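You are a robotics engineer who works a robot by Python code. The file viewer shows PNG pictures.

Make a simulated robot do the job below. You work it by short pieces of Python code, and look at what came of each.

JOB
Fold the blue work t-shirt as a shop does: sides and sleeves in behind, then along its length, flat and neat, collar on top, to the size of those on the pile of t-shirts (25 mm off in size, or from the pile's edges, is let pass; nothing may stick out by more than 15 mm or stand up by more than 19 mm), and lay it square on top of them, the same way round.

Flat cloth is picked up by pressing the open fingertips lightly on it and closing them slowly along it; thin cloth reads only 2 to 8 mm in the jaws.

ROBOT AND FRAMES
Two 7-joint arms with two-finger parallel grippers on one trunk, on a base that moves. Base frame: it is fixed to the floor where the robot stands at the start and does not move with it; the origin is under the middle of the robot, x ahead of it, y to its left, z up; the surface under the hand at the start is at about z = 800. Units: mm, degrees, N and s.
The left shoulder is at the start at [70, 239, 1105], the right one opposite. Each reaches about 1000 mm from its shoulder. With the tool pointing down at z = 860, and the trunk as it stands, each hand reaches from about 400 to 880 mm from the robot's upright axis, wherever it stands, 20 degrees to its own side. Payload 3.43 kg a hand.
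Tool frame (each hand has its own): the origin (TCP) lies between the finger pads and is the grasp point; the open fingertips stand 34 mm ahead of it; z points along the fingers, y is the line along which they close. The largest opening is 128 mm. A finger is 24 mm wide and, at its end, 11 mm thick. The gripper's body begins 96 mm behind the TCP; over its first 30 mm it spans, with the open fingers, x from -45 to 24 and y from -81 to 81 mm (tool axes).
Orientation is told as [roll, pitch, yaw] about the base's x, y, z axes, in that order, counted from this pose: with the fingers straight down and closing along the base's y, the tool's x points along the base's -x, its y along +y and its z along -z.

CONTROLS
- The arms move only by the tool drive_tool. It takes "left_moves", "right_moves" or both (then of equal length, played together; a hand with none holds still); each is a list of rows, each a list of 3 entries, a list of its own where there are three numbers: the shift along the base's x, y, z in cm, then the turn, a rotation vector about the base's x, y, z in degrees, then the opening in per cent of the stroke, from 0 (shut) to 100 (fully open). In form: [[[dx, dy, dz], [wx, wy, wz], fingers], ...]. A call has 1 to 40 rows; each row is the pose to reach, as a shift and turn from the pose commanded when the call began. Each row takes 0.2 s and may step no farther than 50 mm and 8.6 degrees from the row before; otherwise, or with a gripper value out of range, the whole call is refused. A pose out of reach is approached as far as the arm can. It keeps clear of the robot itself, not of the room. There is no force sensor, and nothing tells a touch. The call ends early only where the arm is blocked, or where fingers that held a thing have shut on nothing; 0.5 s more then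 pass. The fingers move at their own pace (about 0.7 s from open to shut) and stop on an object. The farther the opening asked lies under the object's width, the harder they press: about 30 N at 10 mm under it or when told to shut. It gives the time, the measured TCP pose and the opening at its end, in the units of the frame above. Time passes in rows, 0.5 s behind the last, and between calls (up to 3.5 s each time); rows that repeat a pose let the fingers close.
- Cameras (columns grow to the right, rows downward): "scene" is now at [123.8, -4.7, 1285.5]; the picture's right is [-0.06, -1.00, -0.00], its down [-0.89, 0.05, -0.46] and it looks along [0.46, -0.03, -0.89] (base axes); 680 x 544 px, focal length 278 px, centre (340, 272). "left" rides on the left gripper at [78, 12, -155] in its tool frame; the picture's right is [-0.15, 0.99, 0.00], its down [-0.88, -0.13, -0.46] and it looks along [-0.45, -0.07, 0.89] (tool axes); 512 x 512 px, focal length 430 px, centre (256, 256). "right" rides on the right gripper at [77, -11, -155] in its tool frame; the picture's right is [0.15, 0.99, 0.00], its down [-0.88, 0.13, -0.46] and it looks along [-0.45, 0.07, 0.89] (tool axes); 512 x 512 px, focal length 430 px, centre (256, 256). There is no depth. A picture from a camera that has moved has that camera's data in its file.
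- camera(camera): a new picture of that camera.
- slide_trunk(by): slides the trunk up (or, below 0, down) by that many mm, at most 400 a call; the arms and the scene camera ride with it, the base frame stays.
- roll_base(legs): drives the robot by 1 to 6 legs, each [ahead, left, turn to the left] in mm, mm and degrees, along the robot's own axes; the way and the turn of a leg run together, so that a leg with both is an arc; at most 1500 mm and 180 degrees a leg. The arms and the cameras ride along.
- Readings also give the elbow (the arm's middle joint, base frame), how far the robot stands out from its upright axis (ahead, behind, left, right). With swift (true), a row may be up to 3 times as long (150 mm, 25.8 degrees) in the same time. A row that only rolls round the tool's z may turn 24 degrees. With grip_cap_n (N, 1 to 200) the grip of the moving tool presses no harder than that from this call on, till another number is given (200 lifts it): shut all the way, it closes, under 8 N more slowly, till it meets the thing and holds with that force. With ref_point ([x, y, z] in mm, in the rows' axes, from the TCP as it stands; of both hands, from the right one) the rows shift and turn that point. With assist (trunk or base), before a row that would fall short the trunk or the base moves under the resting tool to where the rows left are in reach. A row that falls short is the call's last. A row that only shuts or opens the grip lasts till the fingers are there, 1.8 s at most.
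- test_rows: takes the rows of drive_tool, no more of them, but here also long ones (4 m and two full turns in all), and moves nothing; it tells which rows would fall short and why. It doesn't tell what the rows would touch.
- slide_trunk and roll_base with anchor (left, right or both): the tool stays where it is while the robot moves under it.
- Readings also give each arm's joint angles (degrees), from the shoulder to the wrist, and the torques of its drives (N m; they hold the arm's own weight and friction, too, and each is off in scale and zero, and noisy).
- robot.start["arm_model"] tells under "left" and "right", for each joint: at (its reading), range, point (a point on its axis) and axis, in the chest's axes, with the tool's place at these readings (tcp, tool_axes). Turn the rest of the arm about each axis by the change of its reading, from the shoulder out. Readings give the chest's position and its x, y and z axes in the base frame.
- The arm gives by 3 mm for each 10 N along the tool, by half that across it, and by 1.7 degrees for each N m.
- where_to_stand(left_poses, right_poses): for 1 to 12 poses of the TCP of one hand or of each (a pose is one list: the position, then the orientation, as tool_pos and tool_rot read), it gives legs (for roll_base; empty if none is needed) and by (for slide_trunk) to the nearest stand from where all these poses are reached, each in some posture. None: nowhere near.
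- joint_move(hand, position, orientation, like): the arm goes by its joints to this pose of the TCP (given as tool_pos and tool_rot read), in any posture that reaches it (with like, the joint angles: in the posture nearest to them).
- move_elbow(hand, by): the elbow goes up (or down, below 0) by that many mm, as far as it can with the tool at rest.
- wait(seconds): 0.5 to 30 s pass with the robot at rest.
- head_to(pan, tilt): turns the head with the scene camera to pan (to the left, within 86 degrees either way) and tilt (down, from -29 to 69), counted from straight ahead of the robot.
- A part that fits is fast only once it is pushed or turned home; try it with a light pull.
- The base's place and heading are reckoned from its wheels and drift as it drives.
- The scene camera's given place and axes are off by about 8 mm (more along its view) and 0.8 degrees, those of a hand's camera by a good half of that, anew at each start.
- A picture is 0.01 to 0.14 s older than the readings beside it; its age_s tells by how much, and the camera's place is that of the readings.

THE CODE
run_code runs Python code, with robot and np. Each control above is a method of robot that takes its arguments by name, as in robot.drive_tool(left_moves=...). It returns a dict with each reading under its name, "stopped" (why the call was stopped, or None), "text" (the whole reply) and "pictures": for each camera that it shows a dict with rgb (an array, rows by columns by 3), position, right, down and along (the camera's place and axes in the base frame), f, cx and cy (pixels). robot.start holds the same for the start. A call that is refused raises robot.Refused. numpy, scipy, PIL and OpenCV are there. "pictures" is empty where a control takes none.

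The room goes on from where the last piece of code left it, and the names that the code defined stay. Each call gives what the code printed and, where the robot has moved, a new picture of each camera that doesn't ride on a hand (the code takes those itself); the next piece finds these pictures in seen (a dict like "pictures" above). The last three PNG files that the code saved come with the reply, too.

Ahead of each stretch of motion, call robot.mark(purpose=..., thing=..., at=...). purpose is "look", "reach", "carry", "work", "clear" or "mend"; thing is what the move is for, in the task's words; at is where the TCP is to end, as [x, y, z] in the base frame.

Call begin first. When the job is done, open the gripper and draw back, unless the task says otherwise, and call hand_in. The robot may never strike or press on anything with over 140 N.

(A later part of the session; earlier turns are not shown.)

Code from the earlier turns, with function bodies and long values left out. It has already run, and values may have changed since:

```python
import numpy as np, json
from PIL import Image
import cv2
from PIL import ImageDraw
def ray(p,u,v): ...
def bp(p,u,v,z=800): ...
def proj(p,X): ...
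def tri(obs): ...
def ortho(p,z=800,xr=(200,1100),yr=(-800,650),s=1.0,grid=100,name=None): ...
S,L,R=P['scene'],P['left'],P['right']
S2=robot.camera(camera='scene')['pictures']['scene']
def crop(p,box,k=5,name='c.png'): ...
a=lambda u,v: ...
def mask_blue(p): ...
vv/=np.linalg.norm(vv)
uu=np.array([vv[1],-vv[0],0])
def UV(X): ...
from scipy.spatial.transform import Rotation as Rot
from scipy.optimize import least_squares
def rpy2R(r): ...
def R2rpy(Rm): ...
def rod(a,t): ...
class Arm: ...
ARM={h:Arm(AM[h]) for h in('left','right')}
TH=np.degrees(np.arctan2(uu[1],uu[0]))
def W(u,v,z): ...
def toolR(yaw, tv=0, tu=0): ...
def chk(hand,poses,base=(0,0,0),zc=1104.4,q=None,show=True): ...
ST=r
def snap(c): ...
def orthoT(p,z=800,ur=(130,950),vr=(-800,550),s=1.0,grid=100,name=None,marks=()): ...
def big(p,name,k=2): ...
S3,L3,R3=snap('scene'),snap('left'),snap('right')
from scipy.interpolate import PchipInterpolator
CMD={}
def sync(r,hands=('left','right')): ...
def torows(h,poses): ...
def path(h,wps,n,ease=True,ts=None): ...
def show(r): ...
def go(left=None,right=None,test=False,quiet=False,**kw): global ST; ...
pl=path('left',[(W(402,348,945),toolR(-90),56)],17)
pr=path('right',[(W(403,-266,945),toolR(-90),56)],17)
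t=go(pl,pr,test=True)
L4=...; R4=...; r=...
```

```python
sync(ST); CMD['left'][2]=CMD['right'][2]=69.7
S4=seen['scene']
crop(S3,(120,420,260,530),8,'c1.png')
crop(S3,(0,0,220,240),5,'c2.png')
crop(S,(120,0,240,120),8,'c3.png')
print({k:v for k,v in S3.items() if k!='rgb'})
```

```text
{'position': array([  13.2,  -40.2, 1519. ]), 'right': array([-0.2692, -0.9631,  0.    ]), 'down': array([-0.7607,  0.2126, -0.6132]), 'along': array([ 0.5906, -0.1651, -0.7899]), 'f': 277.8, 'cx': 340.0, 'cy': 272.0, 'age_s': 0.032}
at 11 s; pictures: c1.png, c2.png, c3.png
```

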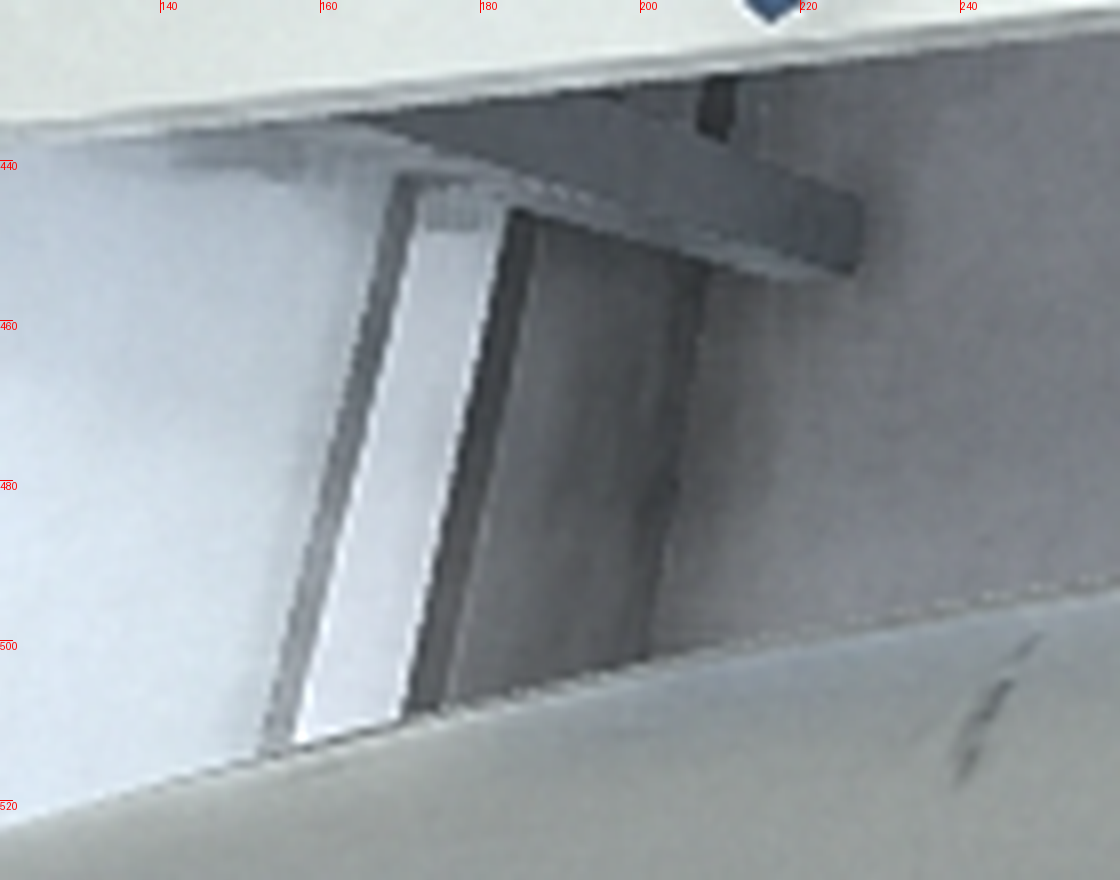

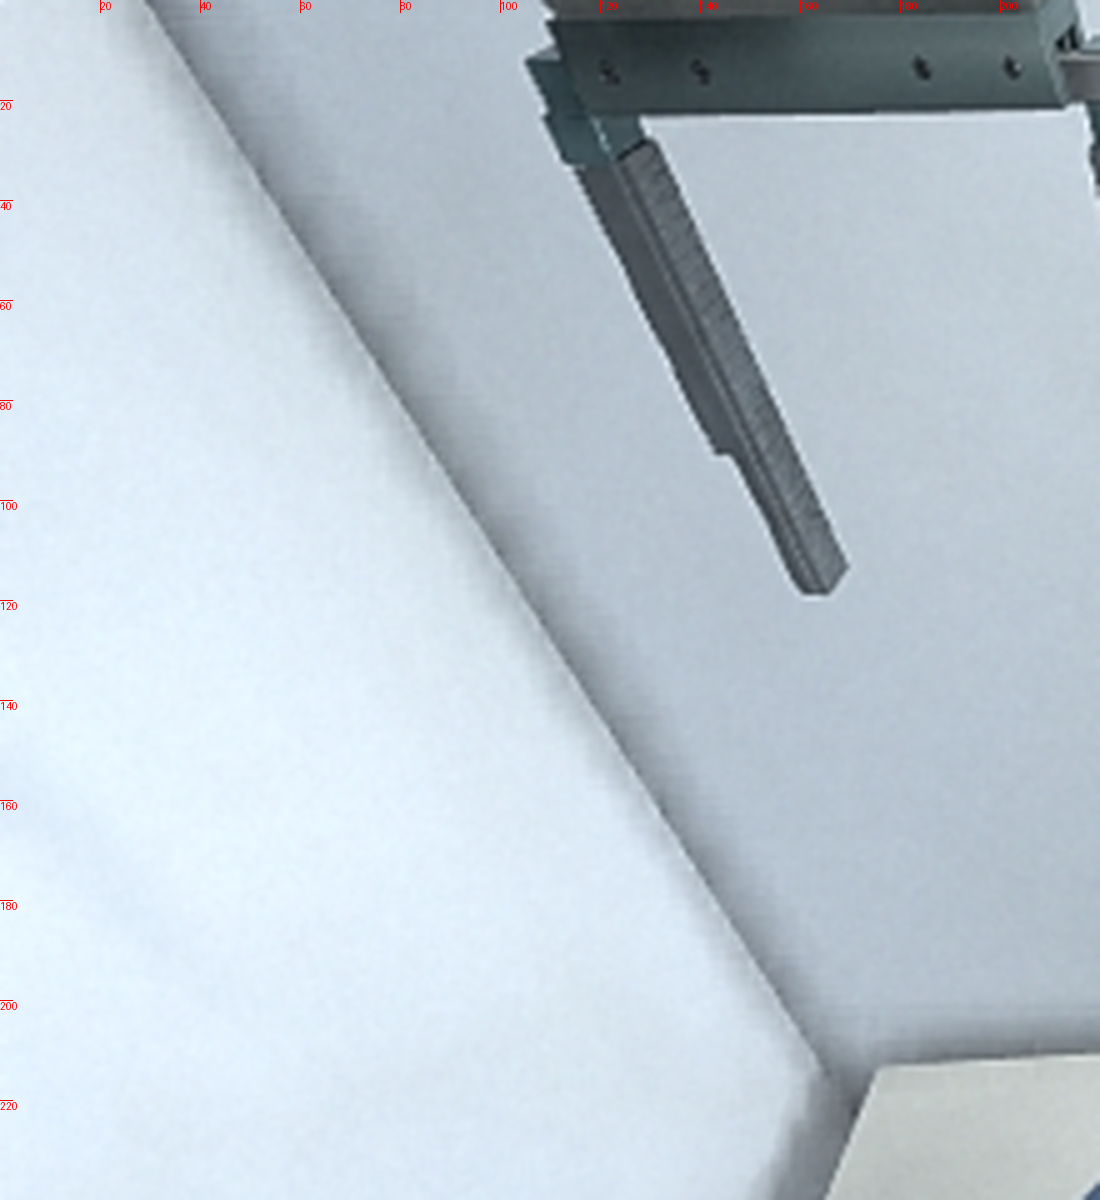

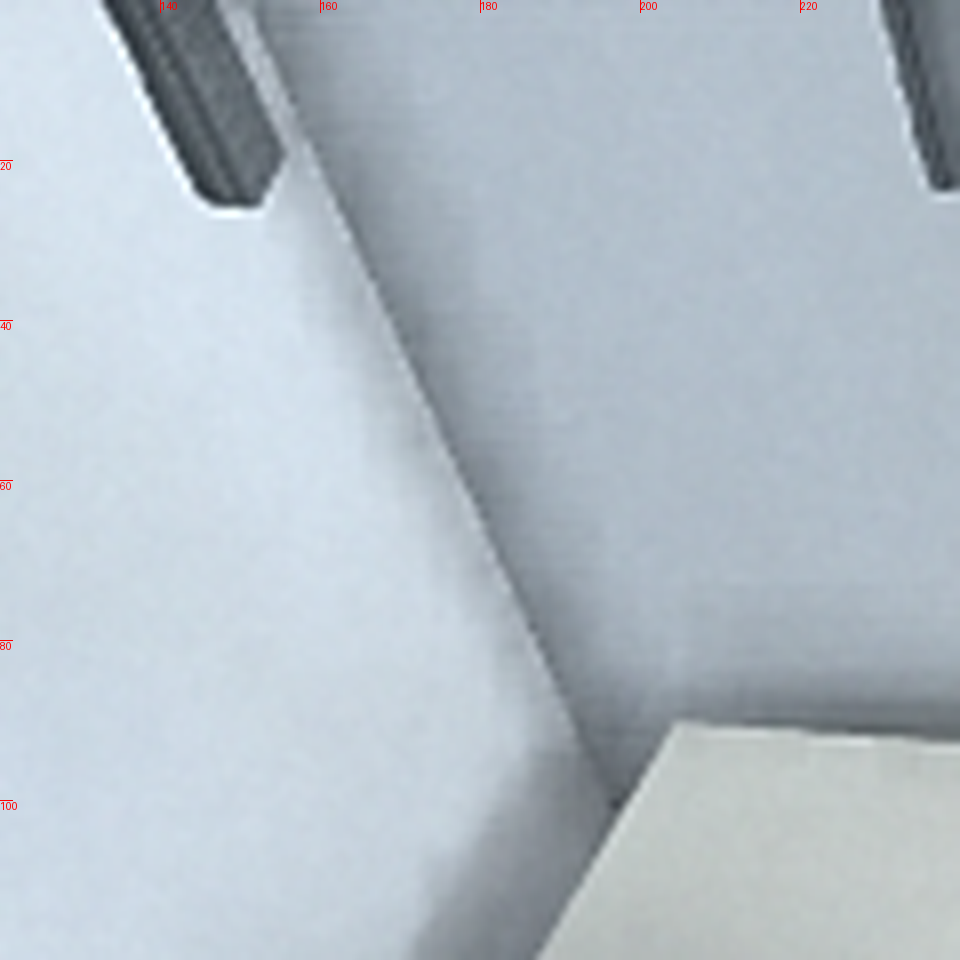

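```python
for px in [(208.5,453),(201,502)]: print('floor line',UV(bp(S3,*px,0)))
for px in [(220,380),(218,388)]: print('floor line S',UV(bp(S,*px,0)))
def plane(p,a,b):
    o,d1=ray(p,*a); _,d2=ray(p,*b); n=np.cross(d1,d2); n/=np.linalg.norm(n); return n,n@o
n1,c1=plane(S3,(29,0),(165,213)); n2,c2=plane(S,(120+252/8,0),(120+615/8,800/8)); n3,c3=plane(L,(380+290/8,260+440/8),(380+490/8,260+750/8))
for z in (800,1100,1400):
    A=np.array([n1[:2],n2[:2]]); print(z,UV(np.linalg.solve(A,np.array([c1-n1[2]*z,c2-n2[2]*z]))))
# rail as a line seen from both
n1,c1=plane(S3,(169,442),(152,514)); n2,c2=plane(S,(175,368),(164,398))
A=np.array([[n1@vv,n1[2]],[n2@vv,n2[2]]]); print('rail v,z',np.linalg.solve(A,np.array([c1-150*n1@uu,c2-150*n2@uu])))
# where the elbow stood at rows 11..14
b=ST['robot x, y, heading']
chk('left',[(p,Rm) for p,Rm,g in pl[9:15]],base=(-120,-7,TH),zc=1324,q=np.array(ST['left_joint angles']))
print(UV(ST['chest position']))
```

```text
floor line [198.75405105 554.04960126]
floor line [ 24.18721168 550.53459371]
floor line S [189.72238884 550.93098481]
floor line S [157.58343552 549.1839802 ]
800 [1945.89919148 1256.01693555]
1100 [2075.60059612 1343.48673758]
1400 [2205.30200076 1430.9565396 ]
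rail v,z [608.31563026 267.5390795 ]
left [ 469.  274. 1101.] q [  99.   51. -101.  106.   94.  -85.   -1.] err 0.0 margin 30 j6 elbow [ 244.  525. 1365.]
left [ 457.  287. 1074.] q [ 95.  54. -99. 108.  91. -84.  -7.] err 0.0 margin 31 j6 elbow [ 232.  537. 1343.]
left [ 445.  300. 1047.] q [ 91.  56. -98. 109.  88. -83. -13.] err 0.0 margin 32 j6 elbow [ 220.  548. 1324.]
left [ 434.  313. 1020.] q [ 86.  58. -96. 110.  85. -82. -20.] err 0.0 margin 33 j6 elbow [ 206.  558. 1306.]
left [422. 325. 993.] q [ 82.  60. -95. 111.  82. -81. -27.] err 0.0 margin 33 j4 elbow [ 192.  566. 1289.]
left [412. 337. 968.] q [ 77.  62. -93. 111.  79. -79. -34.] err 0.0 margin 33 j4 elbow [ 179.  573. 1273.]
[-112.20239093  -29.42793688]
at 11 s; pictures: none, as the robot has not moved
```

```python
def ik3(A,p,Rm,q,j3,it=40):
    q=np.array(q,float); q[2]=j3; idx=[0,1,3,4,5,6]
    for i in range(it):
        pp,RR,J,Ps=A.jac(q); e=np.r_[p-pp,Rot.from_matrix(Rm@RR.T).as_rotvec()*200]
        if np.linalg.norm(e)<0.05: break
        J=J[:,idx]; dq=J.T@np.linalg.solve(J@J.T+30*np.eye(6),e); m=np.abs(dq).max()
        if m>0.25: dq*=0.25/m
        q[idx]+=np.degrees(dq); q=np.clip(q,A.rng[:,0],A.rng[:,1])
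    return q,np.linalg.norm(e),Ps[3]
def ev(hand,poses,bu,bv,hd,zc,j3,q=None):
    A=ARM[hand]; q=np.array(ST[hand+'_joint angles']) if q is None else q
    Rb=rod([0,0,1],np.radians(TH+hd)); c=W(bu,bv,zc); out=[]
    for p,Rm in poses:
        q,e,el=ik3(A,Rb.T@(p-c),Rb.T@Rm,q,j3); E=Rb@el+c; mg=np.minimum(q-A.rng[:,0],A.rng[:,1]-q)
        out.append((e,mg.min(),mg.argmin()+1,UV(E)[1],E[2],q.copy()))
    return out
def pth(v,u0=402): return [(W(402,v,834),toolR(-90)),(W(420,v,1100),toolR(-90)),(W(430,v,1394),toolR(-90,10)),(W(660,v,1106),toolR(-90)),(W(390,v,850),toolR(-90,20))]
for bu,bv,hd,zc in [(-112,-29,0,1324),(-112,-130,0,1324),(-112,-180,0,1324),(-70,-200,0,1324),(-112,-180,10,1324),(-112,-130,0,1440),(-160,-130,0,1324),(-70,-250,15,1324)]:
    print(bu,bv,hd,zc)
    for j3 in(-105,-125):
        o=ev('left',pth(348),bu,bv,hd,zc,j3); print('  L',j3,[(round(x[0]),round(x[1]),int(x[2]),round(x[3])) for x in o])
    o=ev('right',pth(-266),bu,bv,hd,zc,-105); print('  R',-105,[(round(x[0]),round(x[1]),int(x[2]),round(x[3])) for x in o])
```

```text
-112 -29 0 1324
  L -105 [(0, 41, 4, 556), (0, 30, 6, 577), (0, 14, 6, 549), (0, 30, 6, 415), (0, 26, 4, 589)]
  L -125 [(0, 22, 3, 543), (0, 22, 3, 566), (0, 22, 1, 535), (0, 22, 3, 400), (0, 22, 3, 579)]
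  R -105 [(0, 38, 4, -542), (0, 28, 4, -561), (0, 21, 6, -535), (0, 31, 6, -411), (0, 21, 5, -571)]
-112 -130 0 1324
  L -105 [(0, 42, 3, 484), (0, 29, 6, 504), (0, 9, 6, 478), (0, 28, 6, 327), (0, 34, 4, 514)]
  L -125 [(0, 22, 3, 476), (0, 22, 3, 498), (0, 17, 6, 468), (0, 22, 3, 317), (0, 22, 3, 510)]
  R -105 [(0, 40, 4, -568), (0, 30, 4, -583), (0, 26, 6, -562), (0, 31, 6, -444), (0, 22, 5, -589)]
-112 -180 0 1324
  L -105 [(0, 42, 3, 443), (0, 28, 6, 462), (0, 7, 6, 436), (0, 20, 4, 258), (0, 39, 4, 471)]
  L -125 [(0, 22, 3, 436), (0, 22, 3, 458), (0, 15, 6, 428), (0, 20, 4, 253), (0, 22, 3, 468)]
  R -105 [(0, 42, 3, -575), (0, 33, 4, -587), (0, 28, 6, -570), (0, 31, 6, -453), (0, 23, 5, -592)]
-70 -200 0 1324
  L -105 [(0, 42, 3, 440), (0, 26, 6, 456), (0, 4, 6, 434), (0, 28, 6, 315), (0, 36, 4, 461)]
  L -125 [(0, 22, 3, 435), (0, 22, 3, 454), (0, 10, 6, 428), (0, 22, 3, 305), (0, 22, 3, 460)]
  R -105 [(0, 36, 4, -586), (0, 26, 4, -594), (0, 31, 6, -582), (0, 33, 6, -498), (0, 20, 5, -595)]
-112 -180 10 1324
  L -105 [(0, 42, 3, 432), (0, 31, 6, 451), (0, 15, 6, 419), (30, 0, 4, 237), (787, 0, 2, -94)]
  L -125 [(0, 22, 3, 423), (0, 22, 3, 439), (0, 22, 3, 401), (32, 0, 4, 233), (1374, 0, 2, -165)]
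  R -105 [(0, 35, 4, -578), (0, 24, 4, -596), (0, 24, 6, -585), (0, 32, 6, -492), (0, 20, 5, -588)]
-112 -130 0 1440
  L -105 [(0, 42, 3, 449), (0, 41, 6, 500), (0, 19, 6, 502), (0, 31, 4, 314), (0, 42, 3, 486)]
  L -125 [(0, 22, 3, 437), (0, 22, 3, 494), (0, 22, 3, 496), (0, 22, 3, 305), (0, 22, 3, 477)]
  R -105 [(0, 42, 3, -539), (0, 32, 4, -579), (0, 31, 4, -581), (0, 36, 2, -436), (0, 12, 5, -569)]
-160 -130 0 1324
  L -105 [(0, 42, 3, 463), (0, 29, 6, 485), (0, 11, 6, 456), (23, 3, 4, 267), (824, 0, 2, -87)]
  L -125 [(0, 22, 3, 452), (0, 22, 3, 476), (0, 20, 6, 445), (24, 3, 4, 263), (1371, 0, 2, -82)]
  R -105 [(0, 42, 3, -550), (0, 36, 6, -568), (0, 25, 6, -545), (0, 22, 4, -357), (0, 26, 5, -580)]
-70 -250 15 1324
  L -105 [(0, 42, 3, 379), (0, 30, 6, 397), (0, 14, 6, 364), (38, 0, 4, 202), (800, 0, 2, -143)]
  L -125 [(0, 22, 3, 373), (0, 22, 3, 386), (0, 22, 3, 346), (39, 0, 4, 198), (1394, 0, 2, -252)]
  R -105 [(0, 29, 4, -584), (0, 18, 4, -596), (0, 26, 6, -601), (0, 33, 6, -545), (0, 17, 4, -576)]
at 11 s; pictures: none, as the robot has not moved
```

```python
robot.mark(purpose="mend",thing="left elbow clear of the wall",at=list(ST['left_tool_pos']))
r=robot.roll_base(legs=[[15,-170,0]],anchor='both'); ST=r; sync(r); show(r); print(r['robot x, y, heading'],UV(r['chest position']))
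S5,L5,R5=snap('scene'),snap('left'),snap('right')
orthoT(S5,name='o.png')
```

```text
t 15.4 stopped None stands out [640.0, 300.0, 700.0, 460.0] chest z 1324.5
left uvz [ 464.6  280.6 1093.8] meas-cmd [0. 0. 0.] rot [-0.1, 0.0, -66.3] grip 69.7 elbow [ 157.  425. 1369.] 
   q [106.4, 67.1, -110.7, 99.8, 95.1, -83.3, -24.3] tq [21.24, -4.2, 6.32, -0.85, 0.37, -0.45, 0.23]
right uvz [ 386.7 -250.8 1069.5] meas-cmd [0. 0. 0.] rot [-0.5, 0.0, -66.5] grip 69.7 elbow [ 368. -584. 1368.] 
   q [97.1, 24.3, -101.4, 118.1, -88.1, 79.7, -31.2] tq [35.33, 1.01, 10.19, -0.42, -0.05, -0.11, -0.08]
[-137.9, -171.7, -10.5] [ -98.39014163 -195.21419014]
at 15 s; pictures: scene, o.png
```

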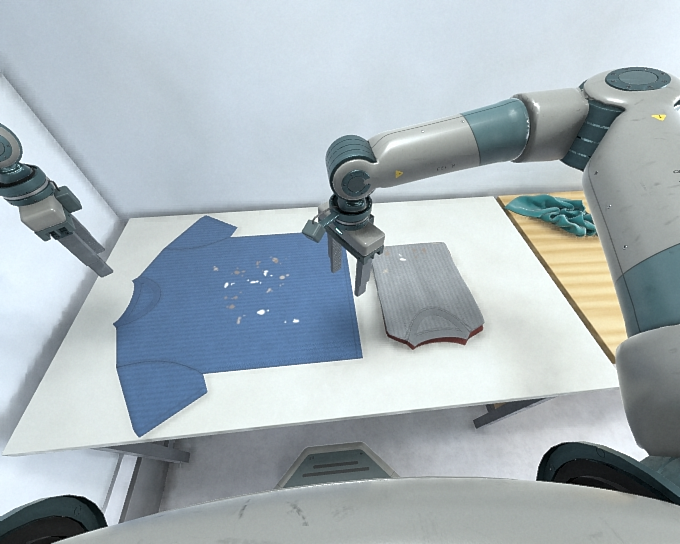

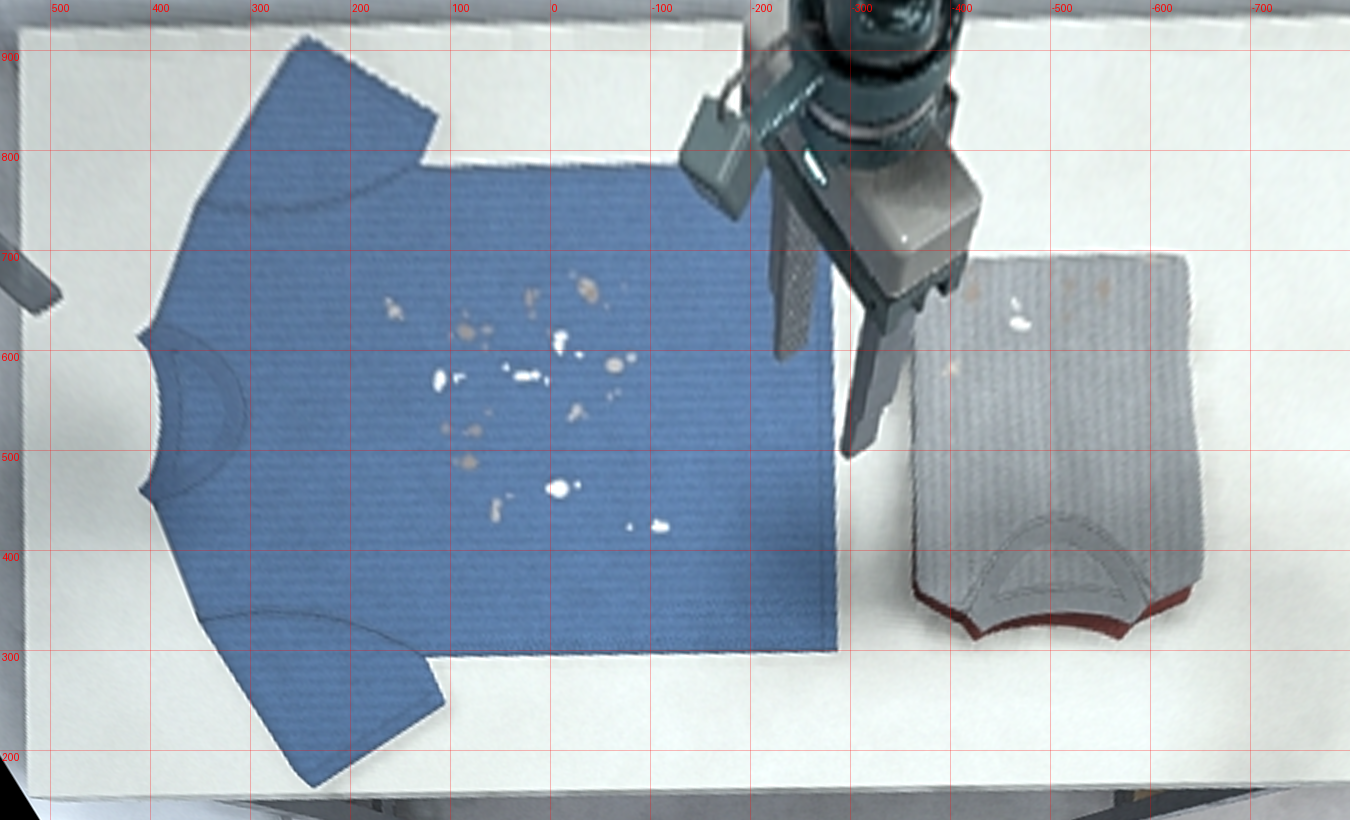

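```python
pl=path('left',[(W(402,348,925),toolR(-90),56)],9); pr=path('right',[(W(403,-266,925),toolR(-90),56)],9)
t=go(pl,pr,test=True)
if 'short' not in t['text']:
    robot.mark(purpose="reach",thing="blue work t-shirt, near fold line at shoulder and hem",at=list(W(402,348,834)))
    r=go(pl,pr)
    L6,R6=snap('left'),snap('right'); big(L6,'l.png'); big(R6,'r.png')
```

```text
every row is in reach
t 18.4 stopped None stands out [570.0, 300.0, 720.0, 460.0] chest z 1324.6
left uvz [401.3 346.5 926.6] meas-cmd [-0.7 -1.5  1.6] rot [-0.1, -0.1, -100.3] grip 57.5 elbow [ 111.  446. 1314.] 
   q [91.6, 74.2, -117.6, 99.1, 86.0, -64.2, -64.0] tq [18.65, 0.1, 5.31, -0.53, 0.29, -0.52, 0.2]
right uvz [ 401.6 -267.6  925.9] meas-cmd [-1.4 -1.6  0.9] rot [0.3, -0.2, -100.7] grip 56.8 elbow [ 365. -588. 1271.] 
   q [83.8, 24.7, -108.6, 111.8, -104.1, 72.8, 0.3] tq [36.71, 0.67, 10.46, 1.72, -0.11, -0.05, -0.07]
at 18 s; pictures: scene, l.png, r.png
```

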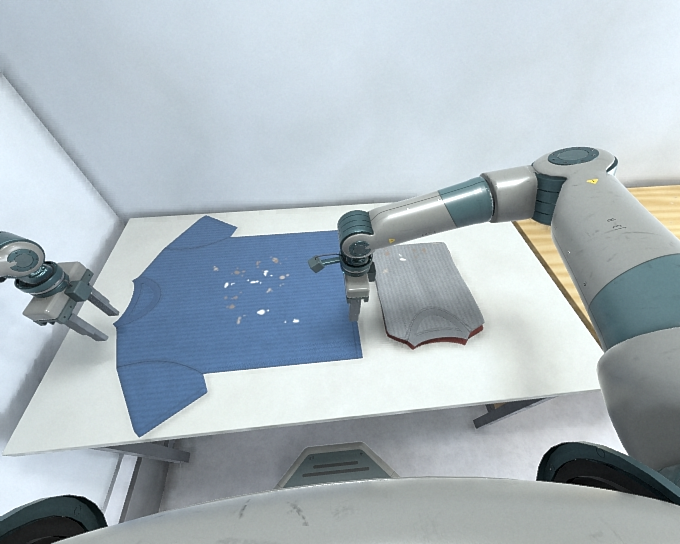

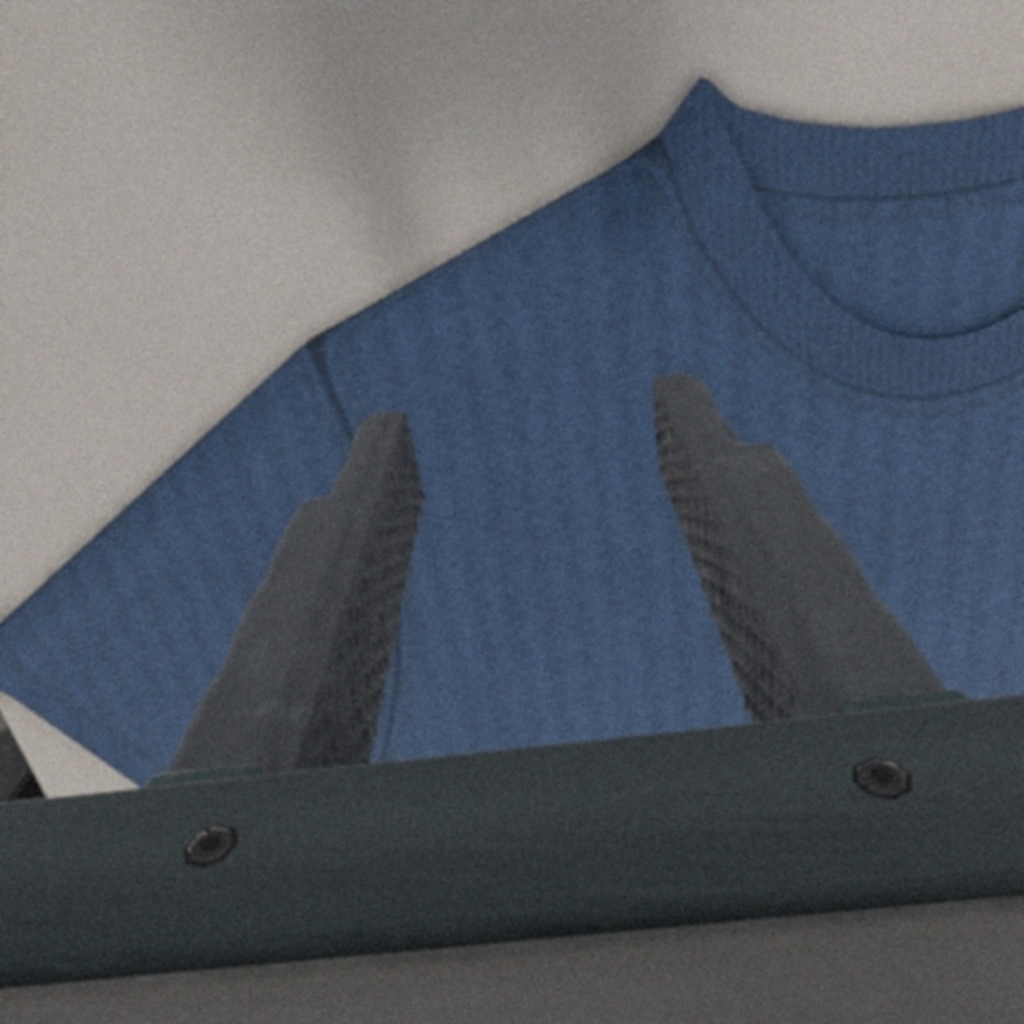

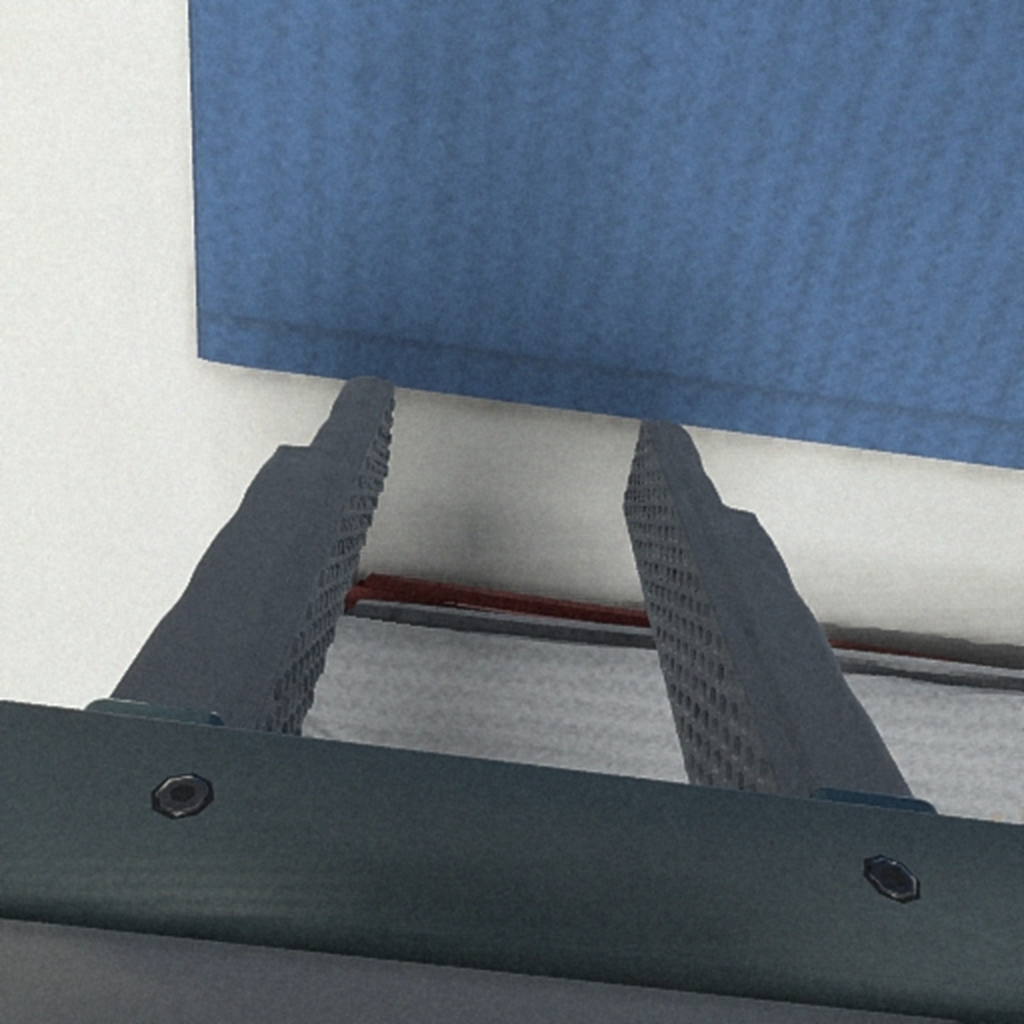

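```python
IM={'S':(S,'scene',0),'S2':(S2,'scene',0),'L':(L,'left',0),'R':(R,'right',0),'S3':(S3,'scene',1),'L3':(L3,'left',1),'R3':(R3,'right',1),'L4':(L4,'left',1),'R4':(R4,'right',1),'S5':(S5,'scene',2),'L6':(L6,'left',2),'R6':(R6,'right',2)}
O={ # 2x pixel picks
'white1':{'S':(746,473),'S2':(449,612),'R':(763,247),'L3':(264,66),'R3':(791,392),'S3':(636,607),'S5':(523,624)},
'white2':{'S':(845,515),'S2':(556,587),'R':(585,77),'L3':(108,28),'R3':(670,322),'R4':(802,75),'S3':(705,625),'S5':(592,642)},
'tan':{'S':(804,391),'R':(549,447),'L3':(236,254),'R3':(679,525)},
'w3':{'S':(652,385),'S2':(294,598),'L':(111,76),'L3':(453,201),'L4':(556,577)},
'tan2':{'L':(75,178),'L3':(430,270),'L4':(605,638)},
'tan3':{'L':(219,228),'L3':(524,284),'L4':(693,563)},
'tan4':{'R':(902,365),'L3':(395,88),'R3':(891,441),'L4':(414,562)},
'hemN':{'S':(1045,657),'S2':(765,581),'R3':(451,93),'R4':(325,188),'R6':(198,357),'S3':(845,696),'S5':(725,715)},
'hemF':{'S':(977,289),'S2':(533,350),'R3':(391,691),'R4':(963,748),'L3':(68,518),'S3':(774,450)},
'collarF':{'S':(413,334),'L':(713,205),'L3':(855,205),'L4':(938,122)},
'collarN':{'S':(366,434),'L6':(702,77)},
'seamN':{'S':(375,545),'L6':(308,344)},
'sleeveF':{'S':(599,198),'L':(396,659),'L3':(658,568)},
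'sleeveFu':{'S':(680,240),'S2':(232,448),'L3':(505,508),'R3':(795,778)},
'armpitN':{'S':(592,607),'S2':(381,858),'L4':(112,358)},
'sleeveNu':{'S':(604,658),'S2':(426,894),'L4':(17,356)},
'sleeveN':{'S':(429,737),'S3':(433,845),'S5':(276,873)},
'P_tan3':{'S':(2*(510+315/6),2*(160+302/6)),'S2':(2*(295+416/8),2*(130+500/8)),'R3':(262,453),'R4':(571,683)},
'P_tan1':{'S':(2*(510+328/6),2*(160+153/6)),'S2':(2*(295+331/8),2*(130+366/8)),'R3':(235,535),'R4':(637,766)},
'P_tipL':{'S':(2*(510+600/6),2*(160+1015/6)),'S2':(2*(295+1050/8),2*(130+966/8)),'R3':(228,79),'R4':(169,431)},
'P_redtipL':{'S':(2*(510+546/6),2*(160+1038/6)),'S2':(2*(295+1035/8),2*(130+1012/8)),'R3':(237,75),'R4':(181,413)},
'P_redtipR':{'R3':(5,38),'R4':(45,588)},
}
names=list(O)
def corr(p,m,b=None):
    """picture with mount error m (camera axes) and stand error b applied"""
    C=np.array([p['right'],p['down'],p['along']]).T; C=Rot.from_matrix(C).as_matrix()
    pos=p['position']+C@m[:3]; C=C@Rot.from_rotvec(np.radians(m[3:])).as_matrix()
    if b is not None:
        Rb=rod([0,0,1],np.radians(b[2])); pos=Rb@pos+np.r_[b[:2],0]; C=Rb@C
    q=dict(p); q.update(position=pos,right=C[:,0],down=C[:,1],along=C[:,2]); return q
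cams=['scene','left','right']
def unpack(x):
    M={c:x[6*i:6*i+6] for i,c in enumerate(cams)}; B={0:x[18:21],1:x[21:24],2:np.zeros(3)}; z=x[24]; Pn=x[25:].reshape(-1,3); return M,B,z,Pn
def res(x):
    M,B,z,Pn=unpack(x); C={k:corr(p,M[c],B[s]) for k,(p,c,s) in IM.items()}; r=[]
    for n,X in zip(names,Pn):
        for k,uv in O[n].items(): r+=list((proj(C[k],X)-np.array(uv)/2)/0.7)
        if not n.startswith('P_'): r.append((X[2]-z)/0.3)
    r+=list(M['scene']/[5,5,8,.6,.6,.6])+list(M['left']/[3,3,4,.35,.35,.35])+list(M['right']/[3,3,4,.35,.35,.35])+list(B[0]/[5,5,.4])+list(B[1]/[4,4,.3])
    return np.array(r)
x0=np.r_[np.zeros(24),800,np.concatenate([bp(IM[list(O[n])[0]][0],*np.array(list(O[n].values())[0])/2,820 if n[0]=='P' else 800) for n in names])]
sol=least_squares(res,x0,loss='soft_l1'); M,B,zc_,Pn=unpack(sol.x)
cov=np.linalg.inv(sol.jac.T@sol.jac)
print('rms',np.sqrt(np.mean(sol.fun**2)),'z',zc_,'+-',np.sqrt(cov[24,24])); print({k:v.round(2) for k,v in M.items()},B)
for n,X in zip(names,Pn): print(n,np.r_[UV(X),X[2]].round(1))
```

```text
rms 0.4841732449728145 z 800.3910380601521 +- 2.7755177368225614
{'scene': array([-1.37,  0.5 , -7.24,  0.28,  0.05, -0.23]), 'left': array([-3.63,  0.14, -2.85, -0.25,  0.04, -0.45]), 'right': array([-0.56, -1.31,  1.29,  0.25,  0.05, -0.27])} {0: array([0.00479278, 2.60739423, 0.11875623]), 1: array([-0.31841788,  1.31055955,  0.01707942]), 2: array([0., 0., 0.])}
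white1 [463.9  -6.6 800.4]
white2 [ 425.4 -109.2  800.4]
tan [589.  -64.3 800.4]
w3 [573.9 112.2 800.4]
tan2 [622.7  85.4 800.4]
tan3 [644.  157.8 800.4]
tan4 [491.4  83.  800.4]
hemN [ 299.5 -287.2  800.4]
hemF [ 796.4 -283.1  800.4]
collarF [619.6 418.6 800.4]
collarN [463.4 416.6 800.4]
seamN [329.2 353.6 800.4]
sleeveF [924.1 247.8 800.4]
sleeveFu [841.8 113.5 800.4]
armpitN [293.9 127.3 800.3]
sleeveNu [247.8 106.4 800.4]
sleeveN [161.8 240.  800.4]
P_tan3 [ 562.5 -397.1  831.3]
P_tan1 [ 634.7 -415.7  832.1]
P_tipL [ 312.1 -427.1  819.3]
P_redtipL [ 310.1 -426.2  800.2]
P_redtipR [ 310.7 -576.3  794.3]
at 18 s; pictures: none, as the robot has not moved
```

```python
CC={k:corr(p,M[c],B[s]) for k,(p,c,s) in IM.items()}
def cs(c): return corr(snap(c),M[c])
ims=[orthoT(CC[k],z=829,ur=(270,720),vr=(-700,-300),s=1.6,grid=50) for k in('S','S3','S5','R3')]
I=Image.new('RGB',(ims[0].size[0]*2,ims[0].size[1]*2))
for i,m in enumerate(ims): I.paste(m,((i%2)*m.size[0],(i//2)*m.size[1]))
I.save('o.png')
orthoT(CC['L6'],z=800.5,ur=(250,600),vr=(200,450),s=3,grid=50,name='l.png',marks=[(402,348)])
orthoT(CC['R6'],z=800.5,ur=(250,600),vr=(-400,-150),s=3,grid=50,name='r.png',marks=[(403,-266)])
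```

```text
at 18 s; pictures: o.png, l.png, r.png
```

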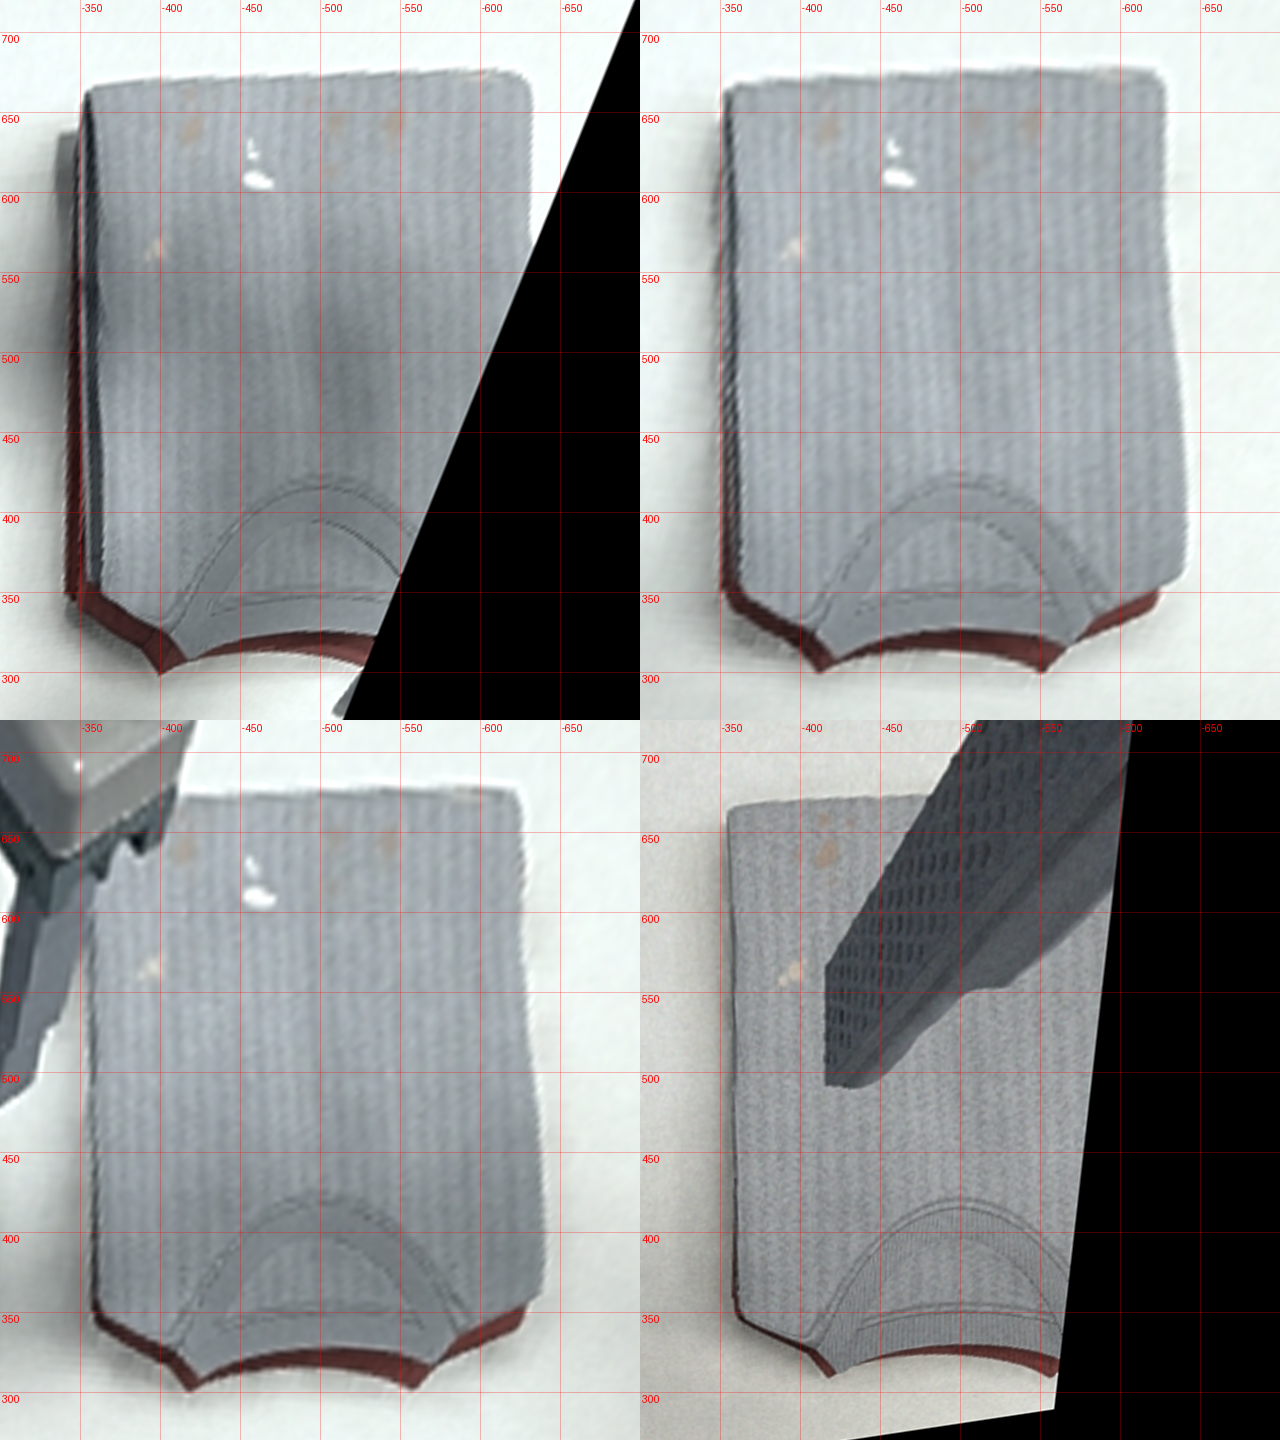

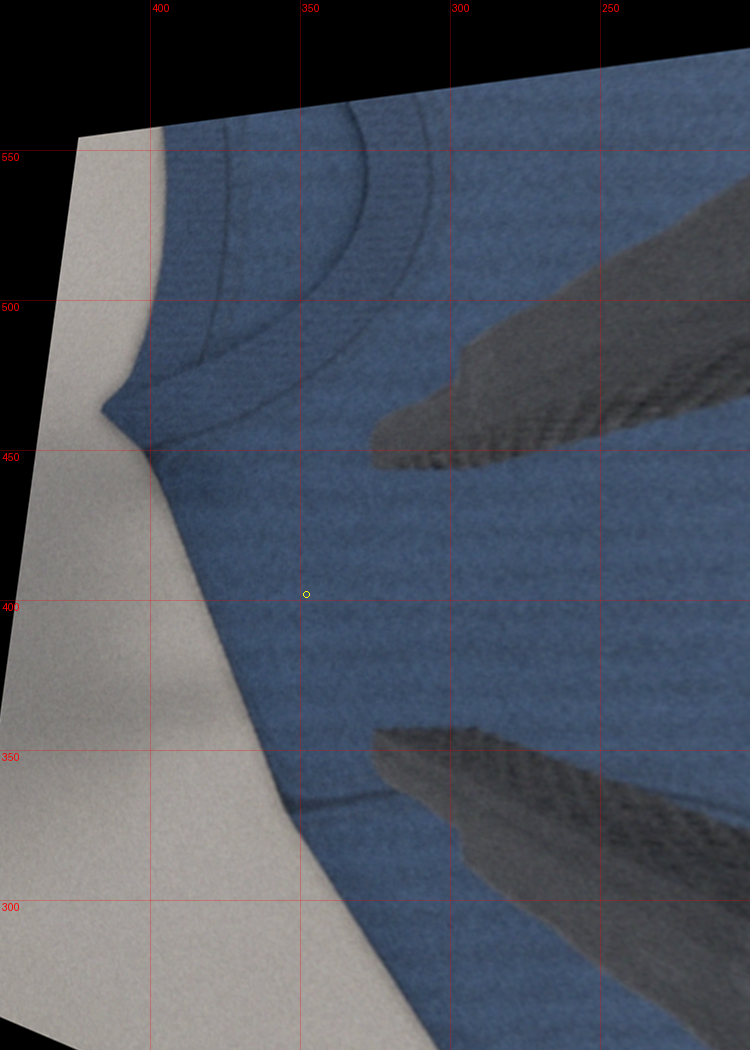

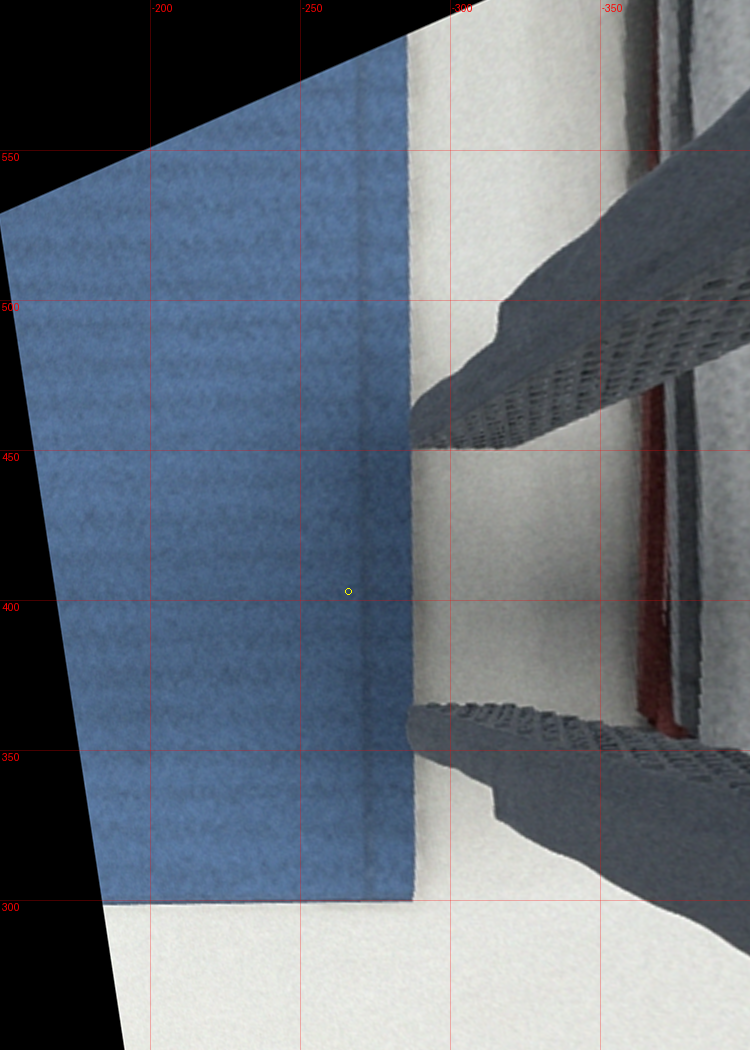

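```python
def two(lw,rw,n,**k): return path('left',lw,n,**k),path('right',rw,n,**k)
tsx=[0,0.62,1]
pl,pr=two([(W(402,357,846),toolR(-90),50),(W(402,357,832.5),toolR(-90),50)],[(W(409,-266,846),toolR(-90),50),(W(409,-266,832.5),toolR(-90),50)],8,ts=tsx)
robot.mark(purpose="reach",thing="blue work t-shirt, near fold line at shoulder and hem",at=list(W(402,357,832.5)))
r=go(pl,pr)
L7,R7=cs('left'),cs('right'); big(L7,'l.png'); big(R7,'r.png')
```

```text
t 20.2 stopped None stands out [580.0, 300.0, 700.0, 450.0] chest z 1324.7
left uvz [400.6 355.2 836.8] meas-cmd [-1.4 -1.8  4.3] rot [0.3, 0.2, -100.7] grip 50.6 elbow [ 142.  431. 1284.] 
   q [82.0, 69.0, -120.5, 91.0, 85.1, -51.9, -65.5] tq [16.41, 2.55, 2.51, 0.13, 0.33, -0.25, 0.06]
right uvz [ 407.9 -267.9  836.8] meas-cmd [-1.1 -1.9  4.3] rot [0.2, 0.1, -100.7] grip 50.6 elbow [ 358. -575. 1212.] 
   q [75.6, 22.8, -111.4, 103.1, -110.8, 67.5, -2.9] tq [30.25, -0.2, 7.76, 1.59, 0.0, -0.25, -0.18]
at 20 s; pictures: scene, l.png, r.png
```

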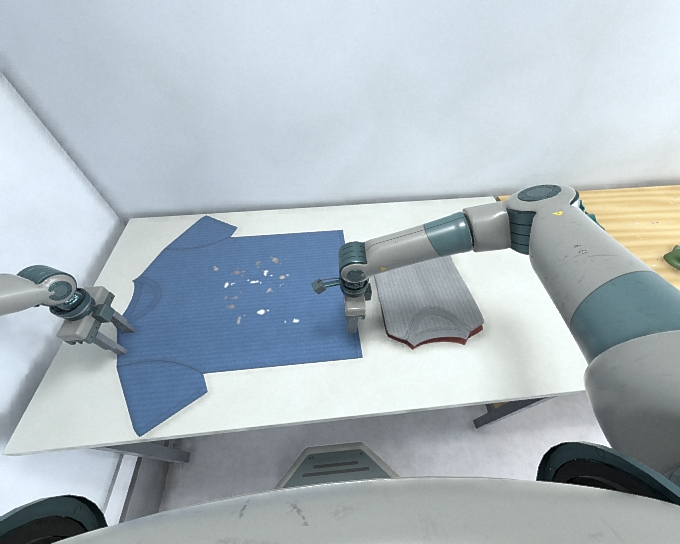

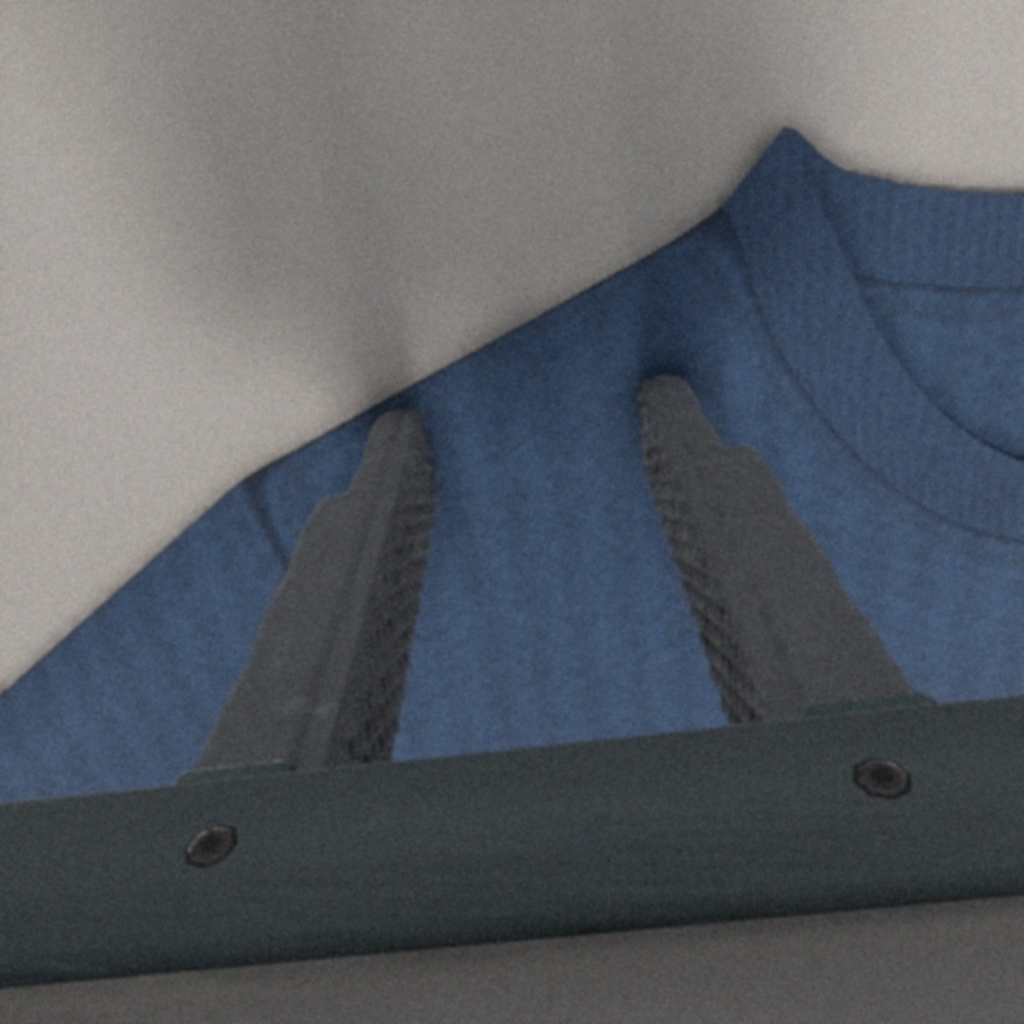

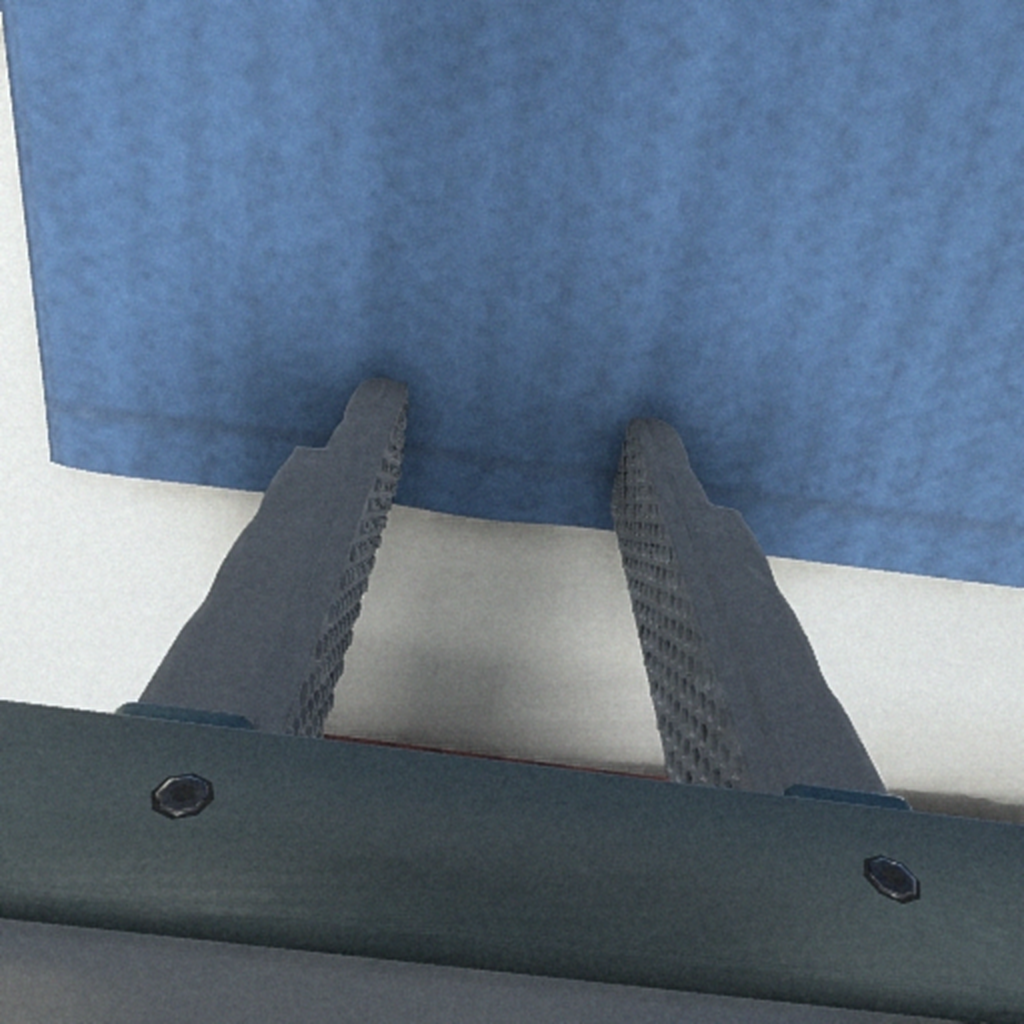

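```python
def grip(h,gs,dz=None):
    p,Rm,_=CMD[h]; dz=[0]*len(gs) if dz is None else dz
    return [(p+np.array([0,0,d]),Rm,g) for g,d in zip(gs,dz)]
gs=[44,38,32,26,20,14,7,0,0]
robot.mark(purpose="work",thing="pinch the blue work t-shirt on the fold line",at=list(CMD['left'][0]))
r=go(grip('left',gs),grip('right',gs))
L7,R7=cs('left'),cs('right'); big(L7,'l.png'); big(R7,'r.png')
```

```text
t 28.6 stopped None stands out [580.0, 300.0, 700.0, 450.0] chest z 1324.5
left uvz [401.4 354.8 836.9] meas-cmd [-0.6 -2.2  4.4] rot [0.2, 0.0, -100.4] grip 3.7 elbow [ 142.  431. 1283.] 
   q [81.8, 69.0, -120.2, 90.8, 85.3, -52.0, -65.5] tq [16.26, 2.7, 1.92, -0.39, 0.41, -0.55, 0.28]
right uvz [ 408.3 -267.   836.8] meas-cmd [-0.7 -1.   4.3] rot [0.4, 0.3, -100.6] grip 7.8 elbow [ 357. -575. 1212.] 
   q [75.5, 22.9, -111.3, 103.2, -111.1, 67.4, -2.8] tq [30.5, 2.13, 6.35, 0.82, -0.1, 0.19, -0.18]
at 29 s; pictures: scene, l.png, r.png
```

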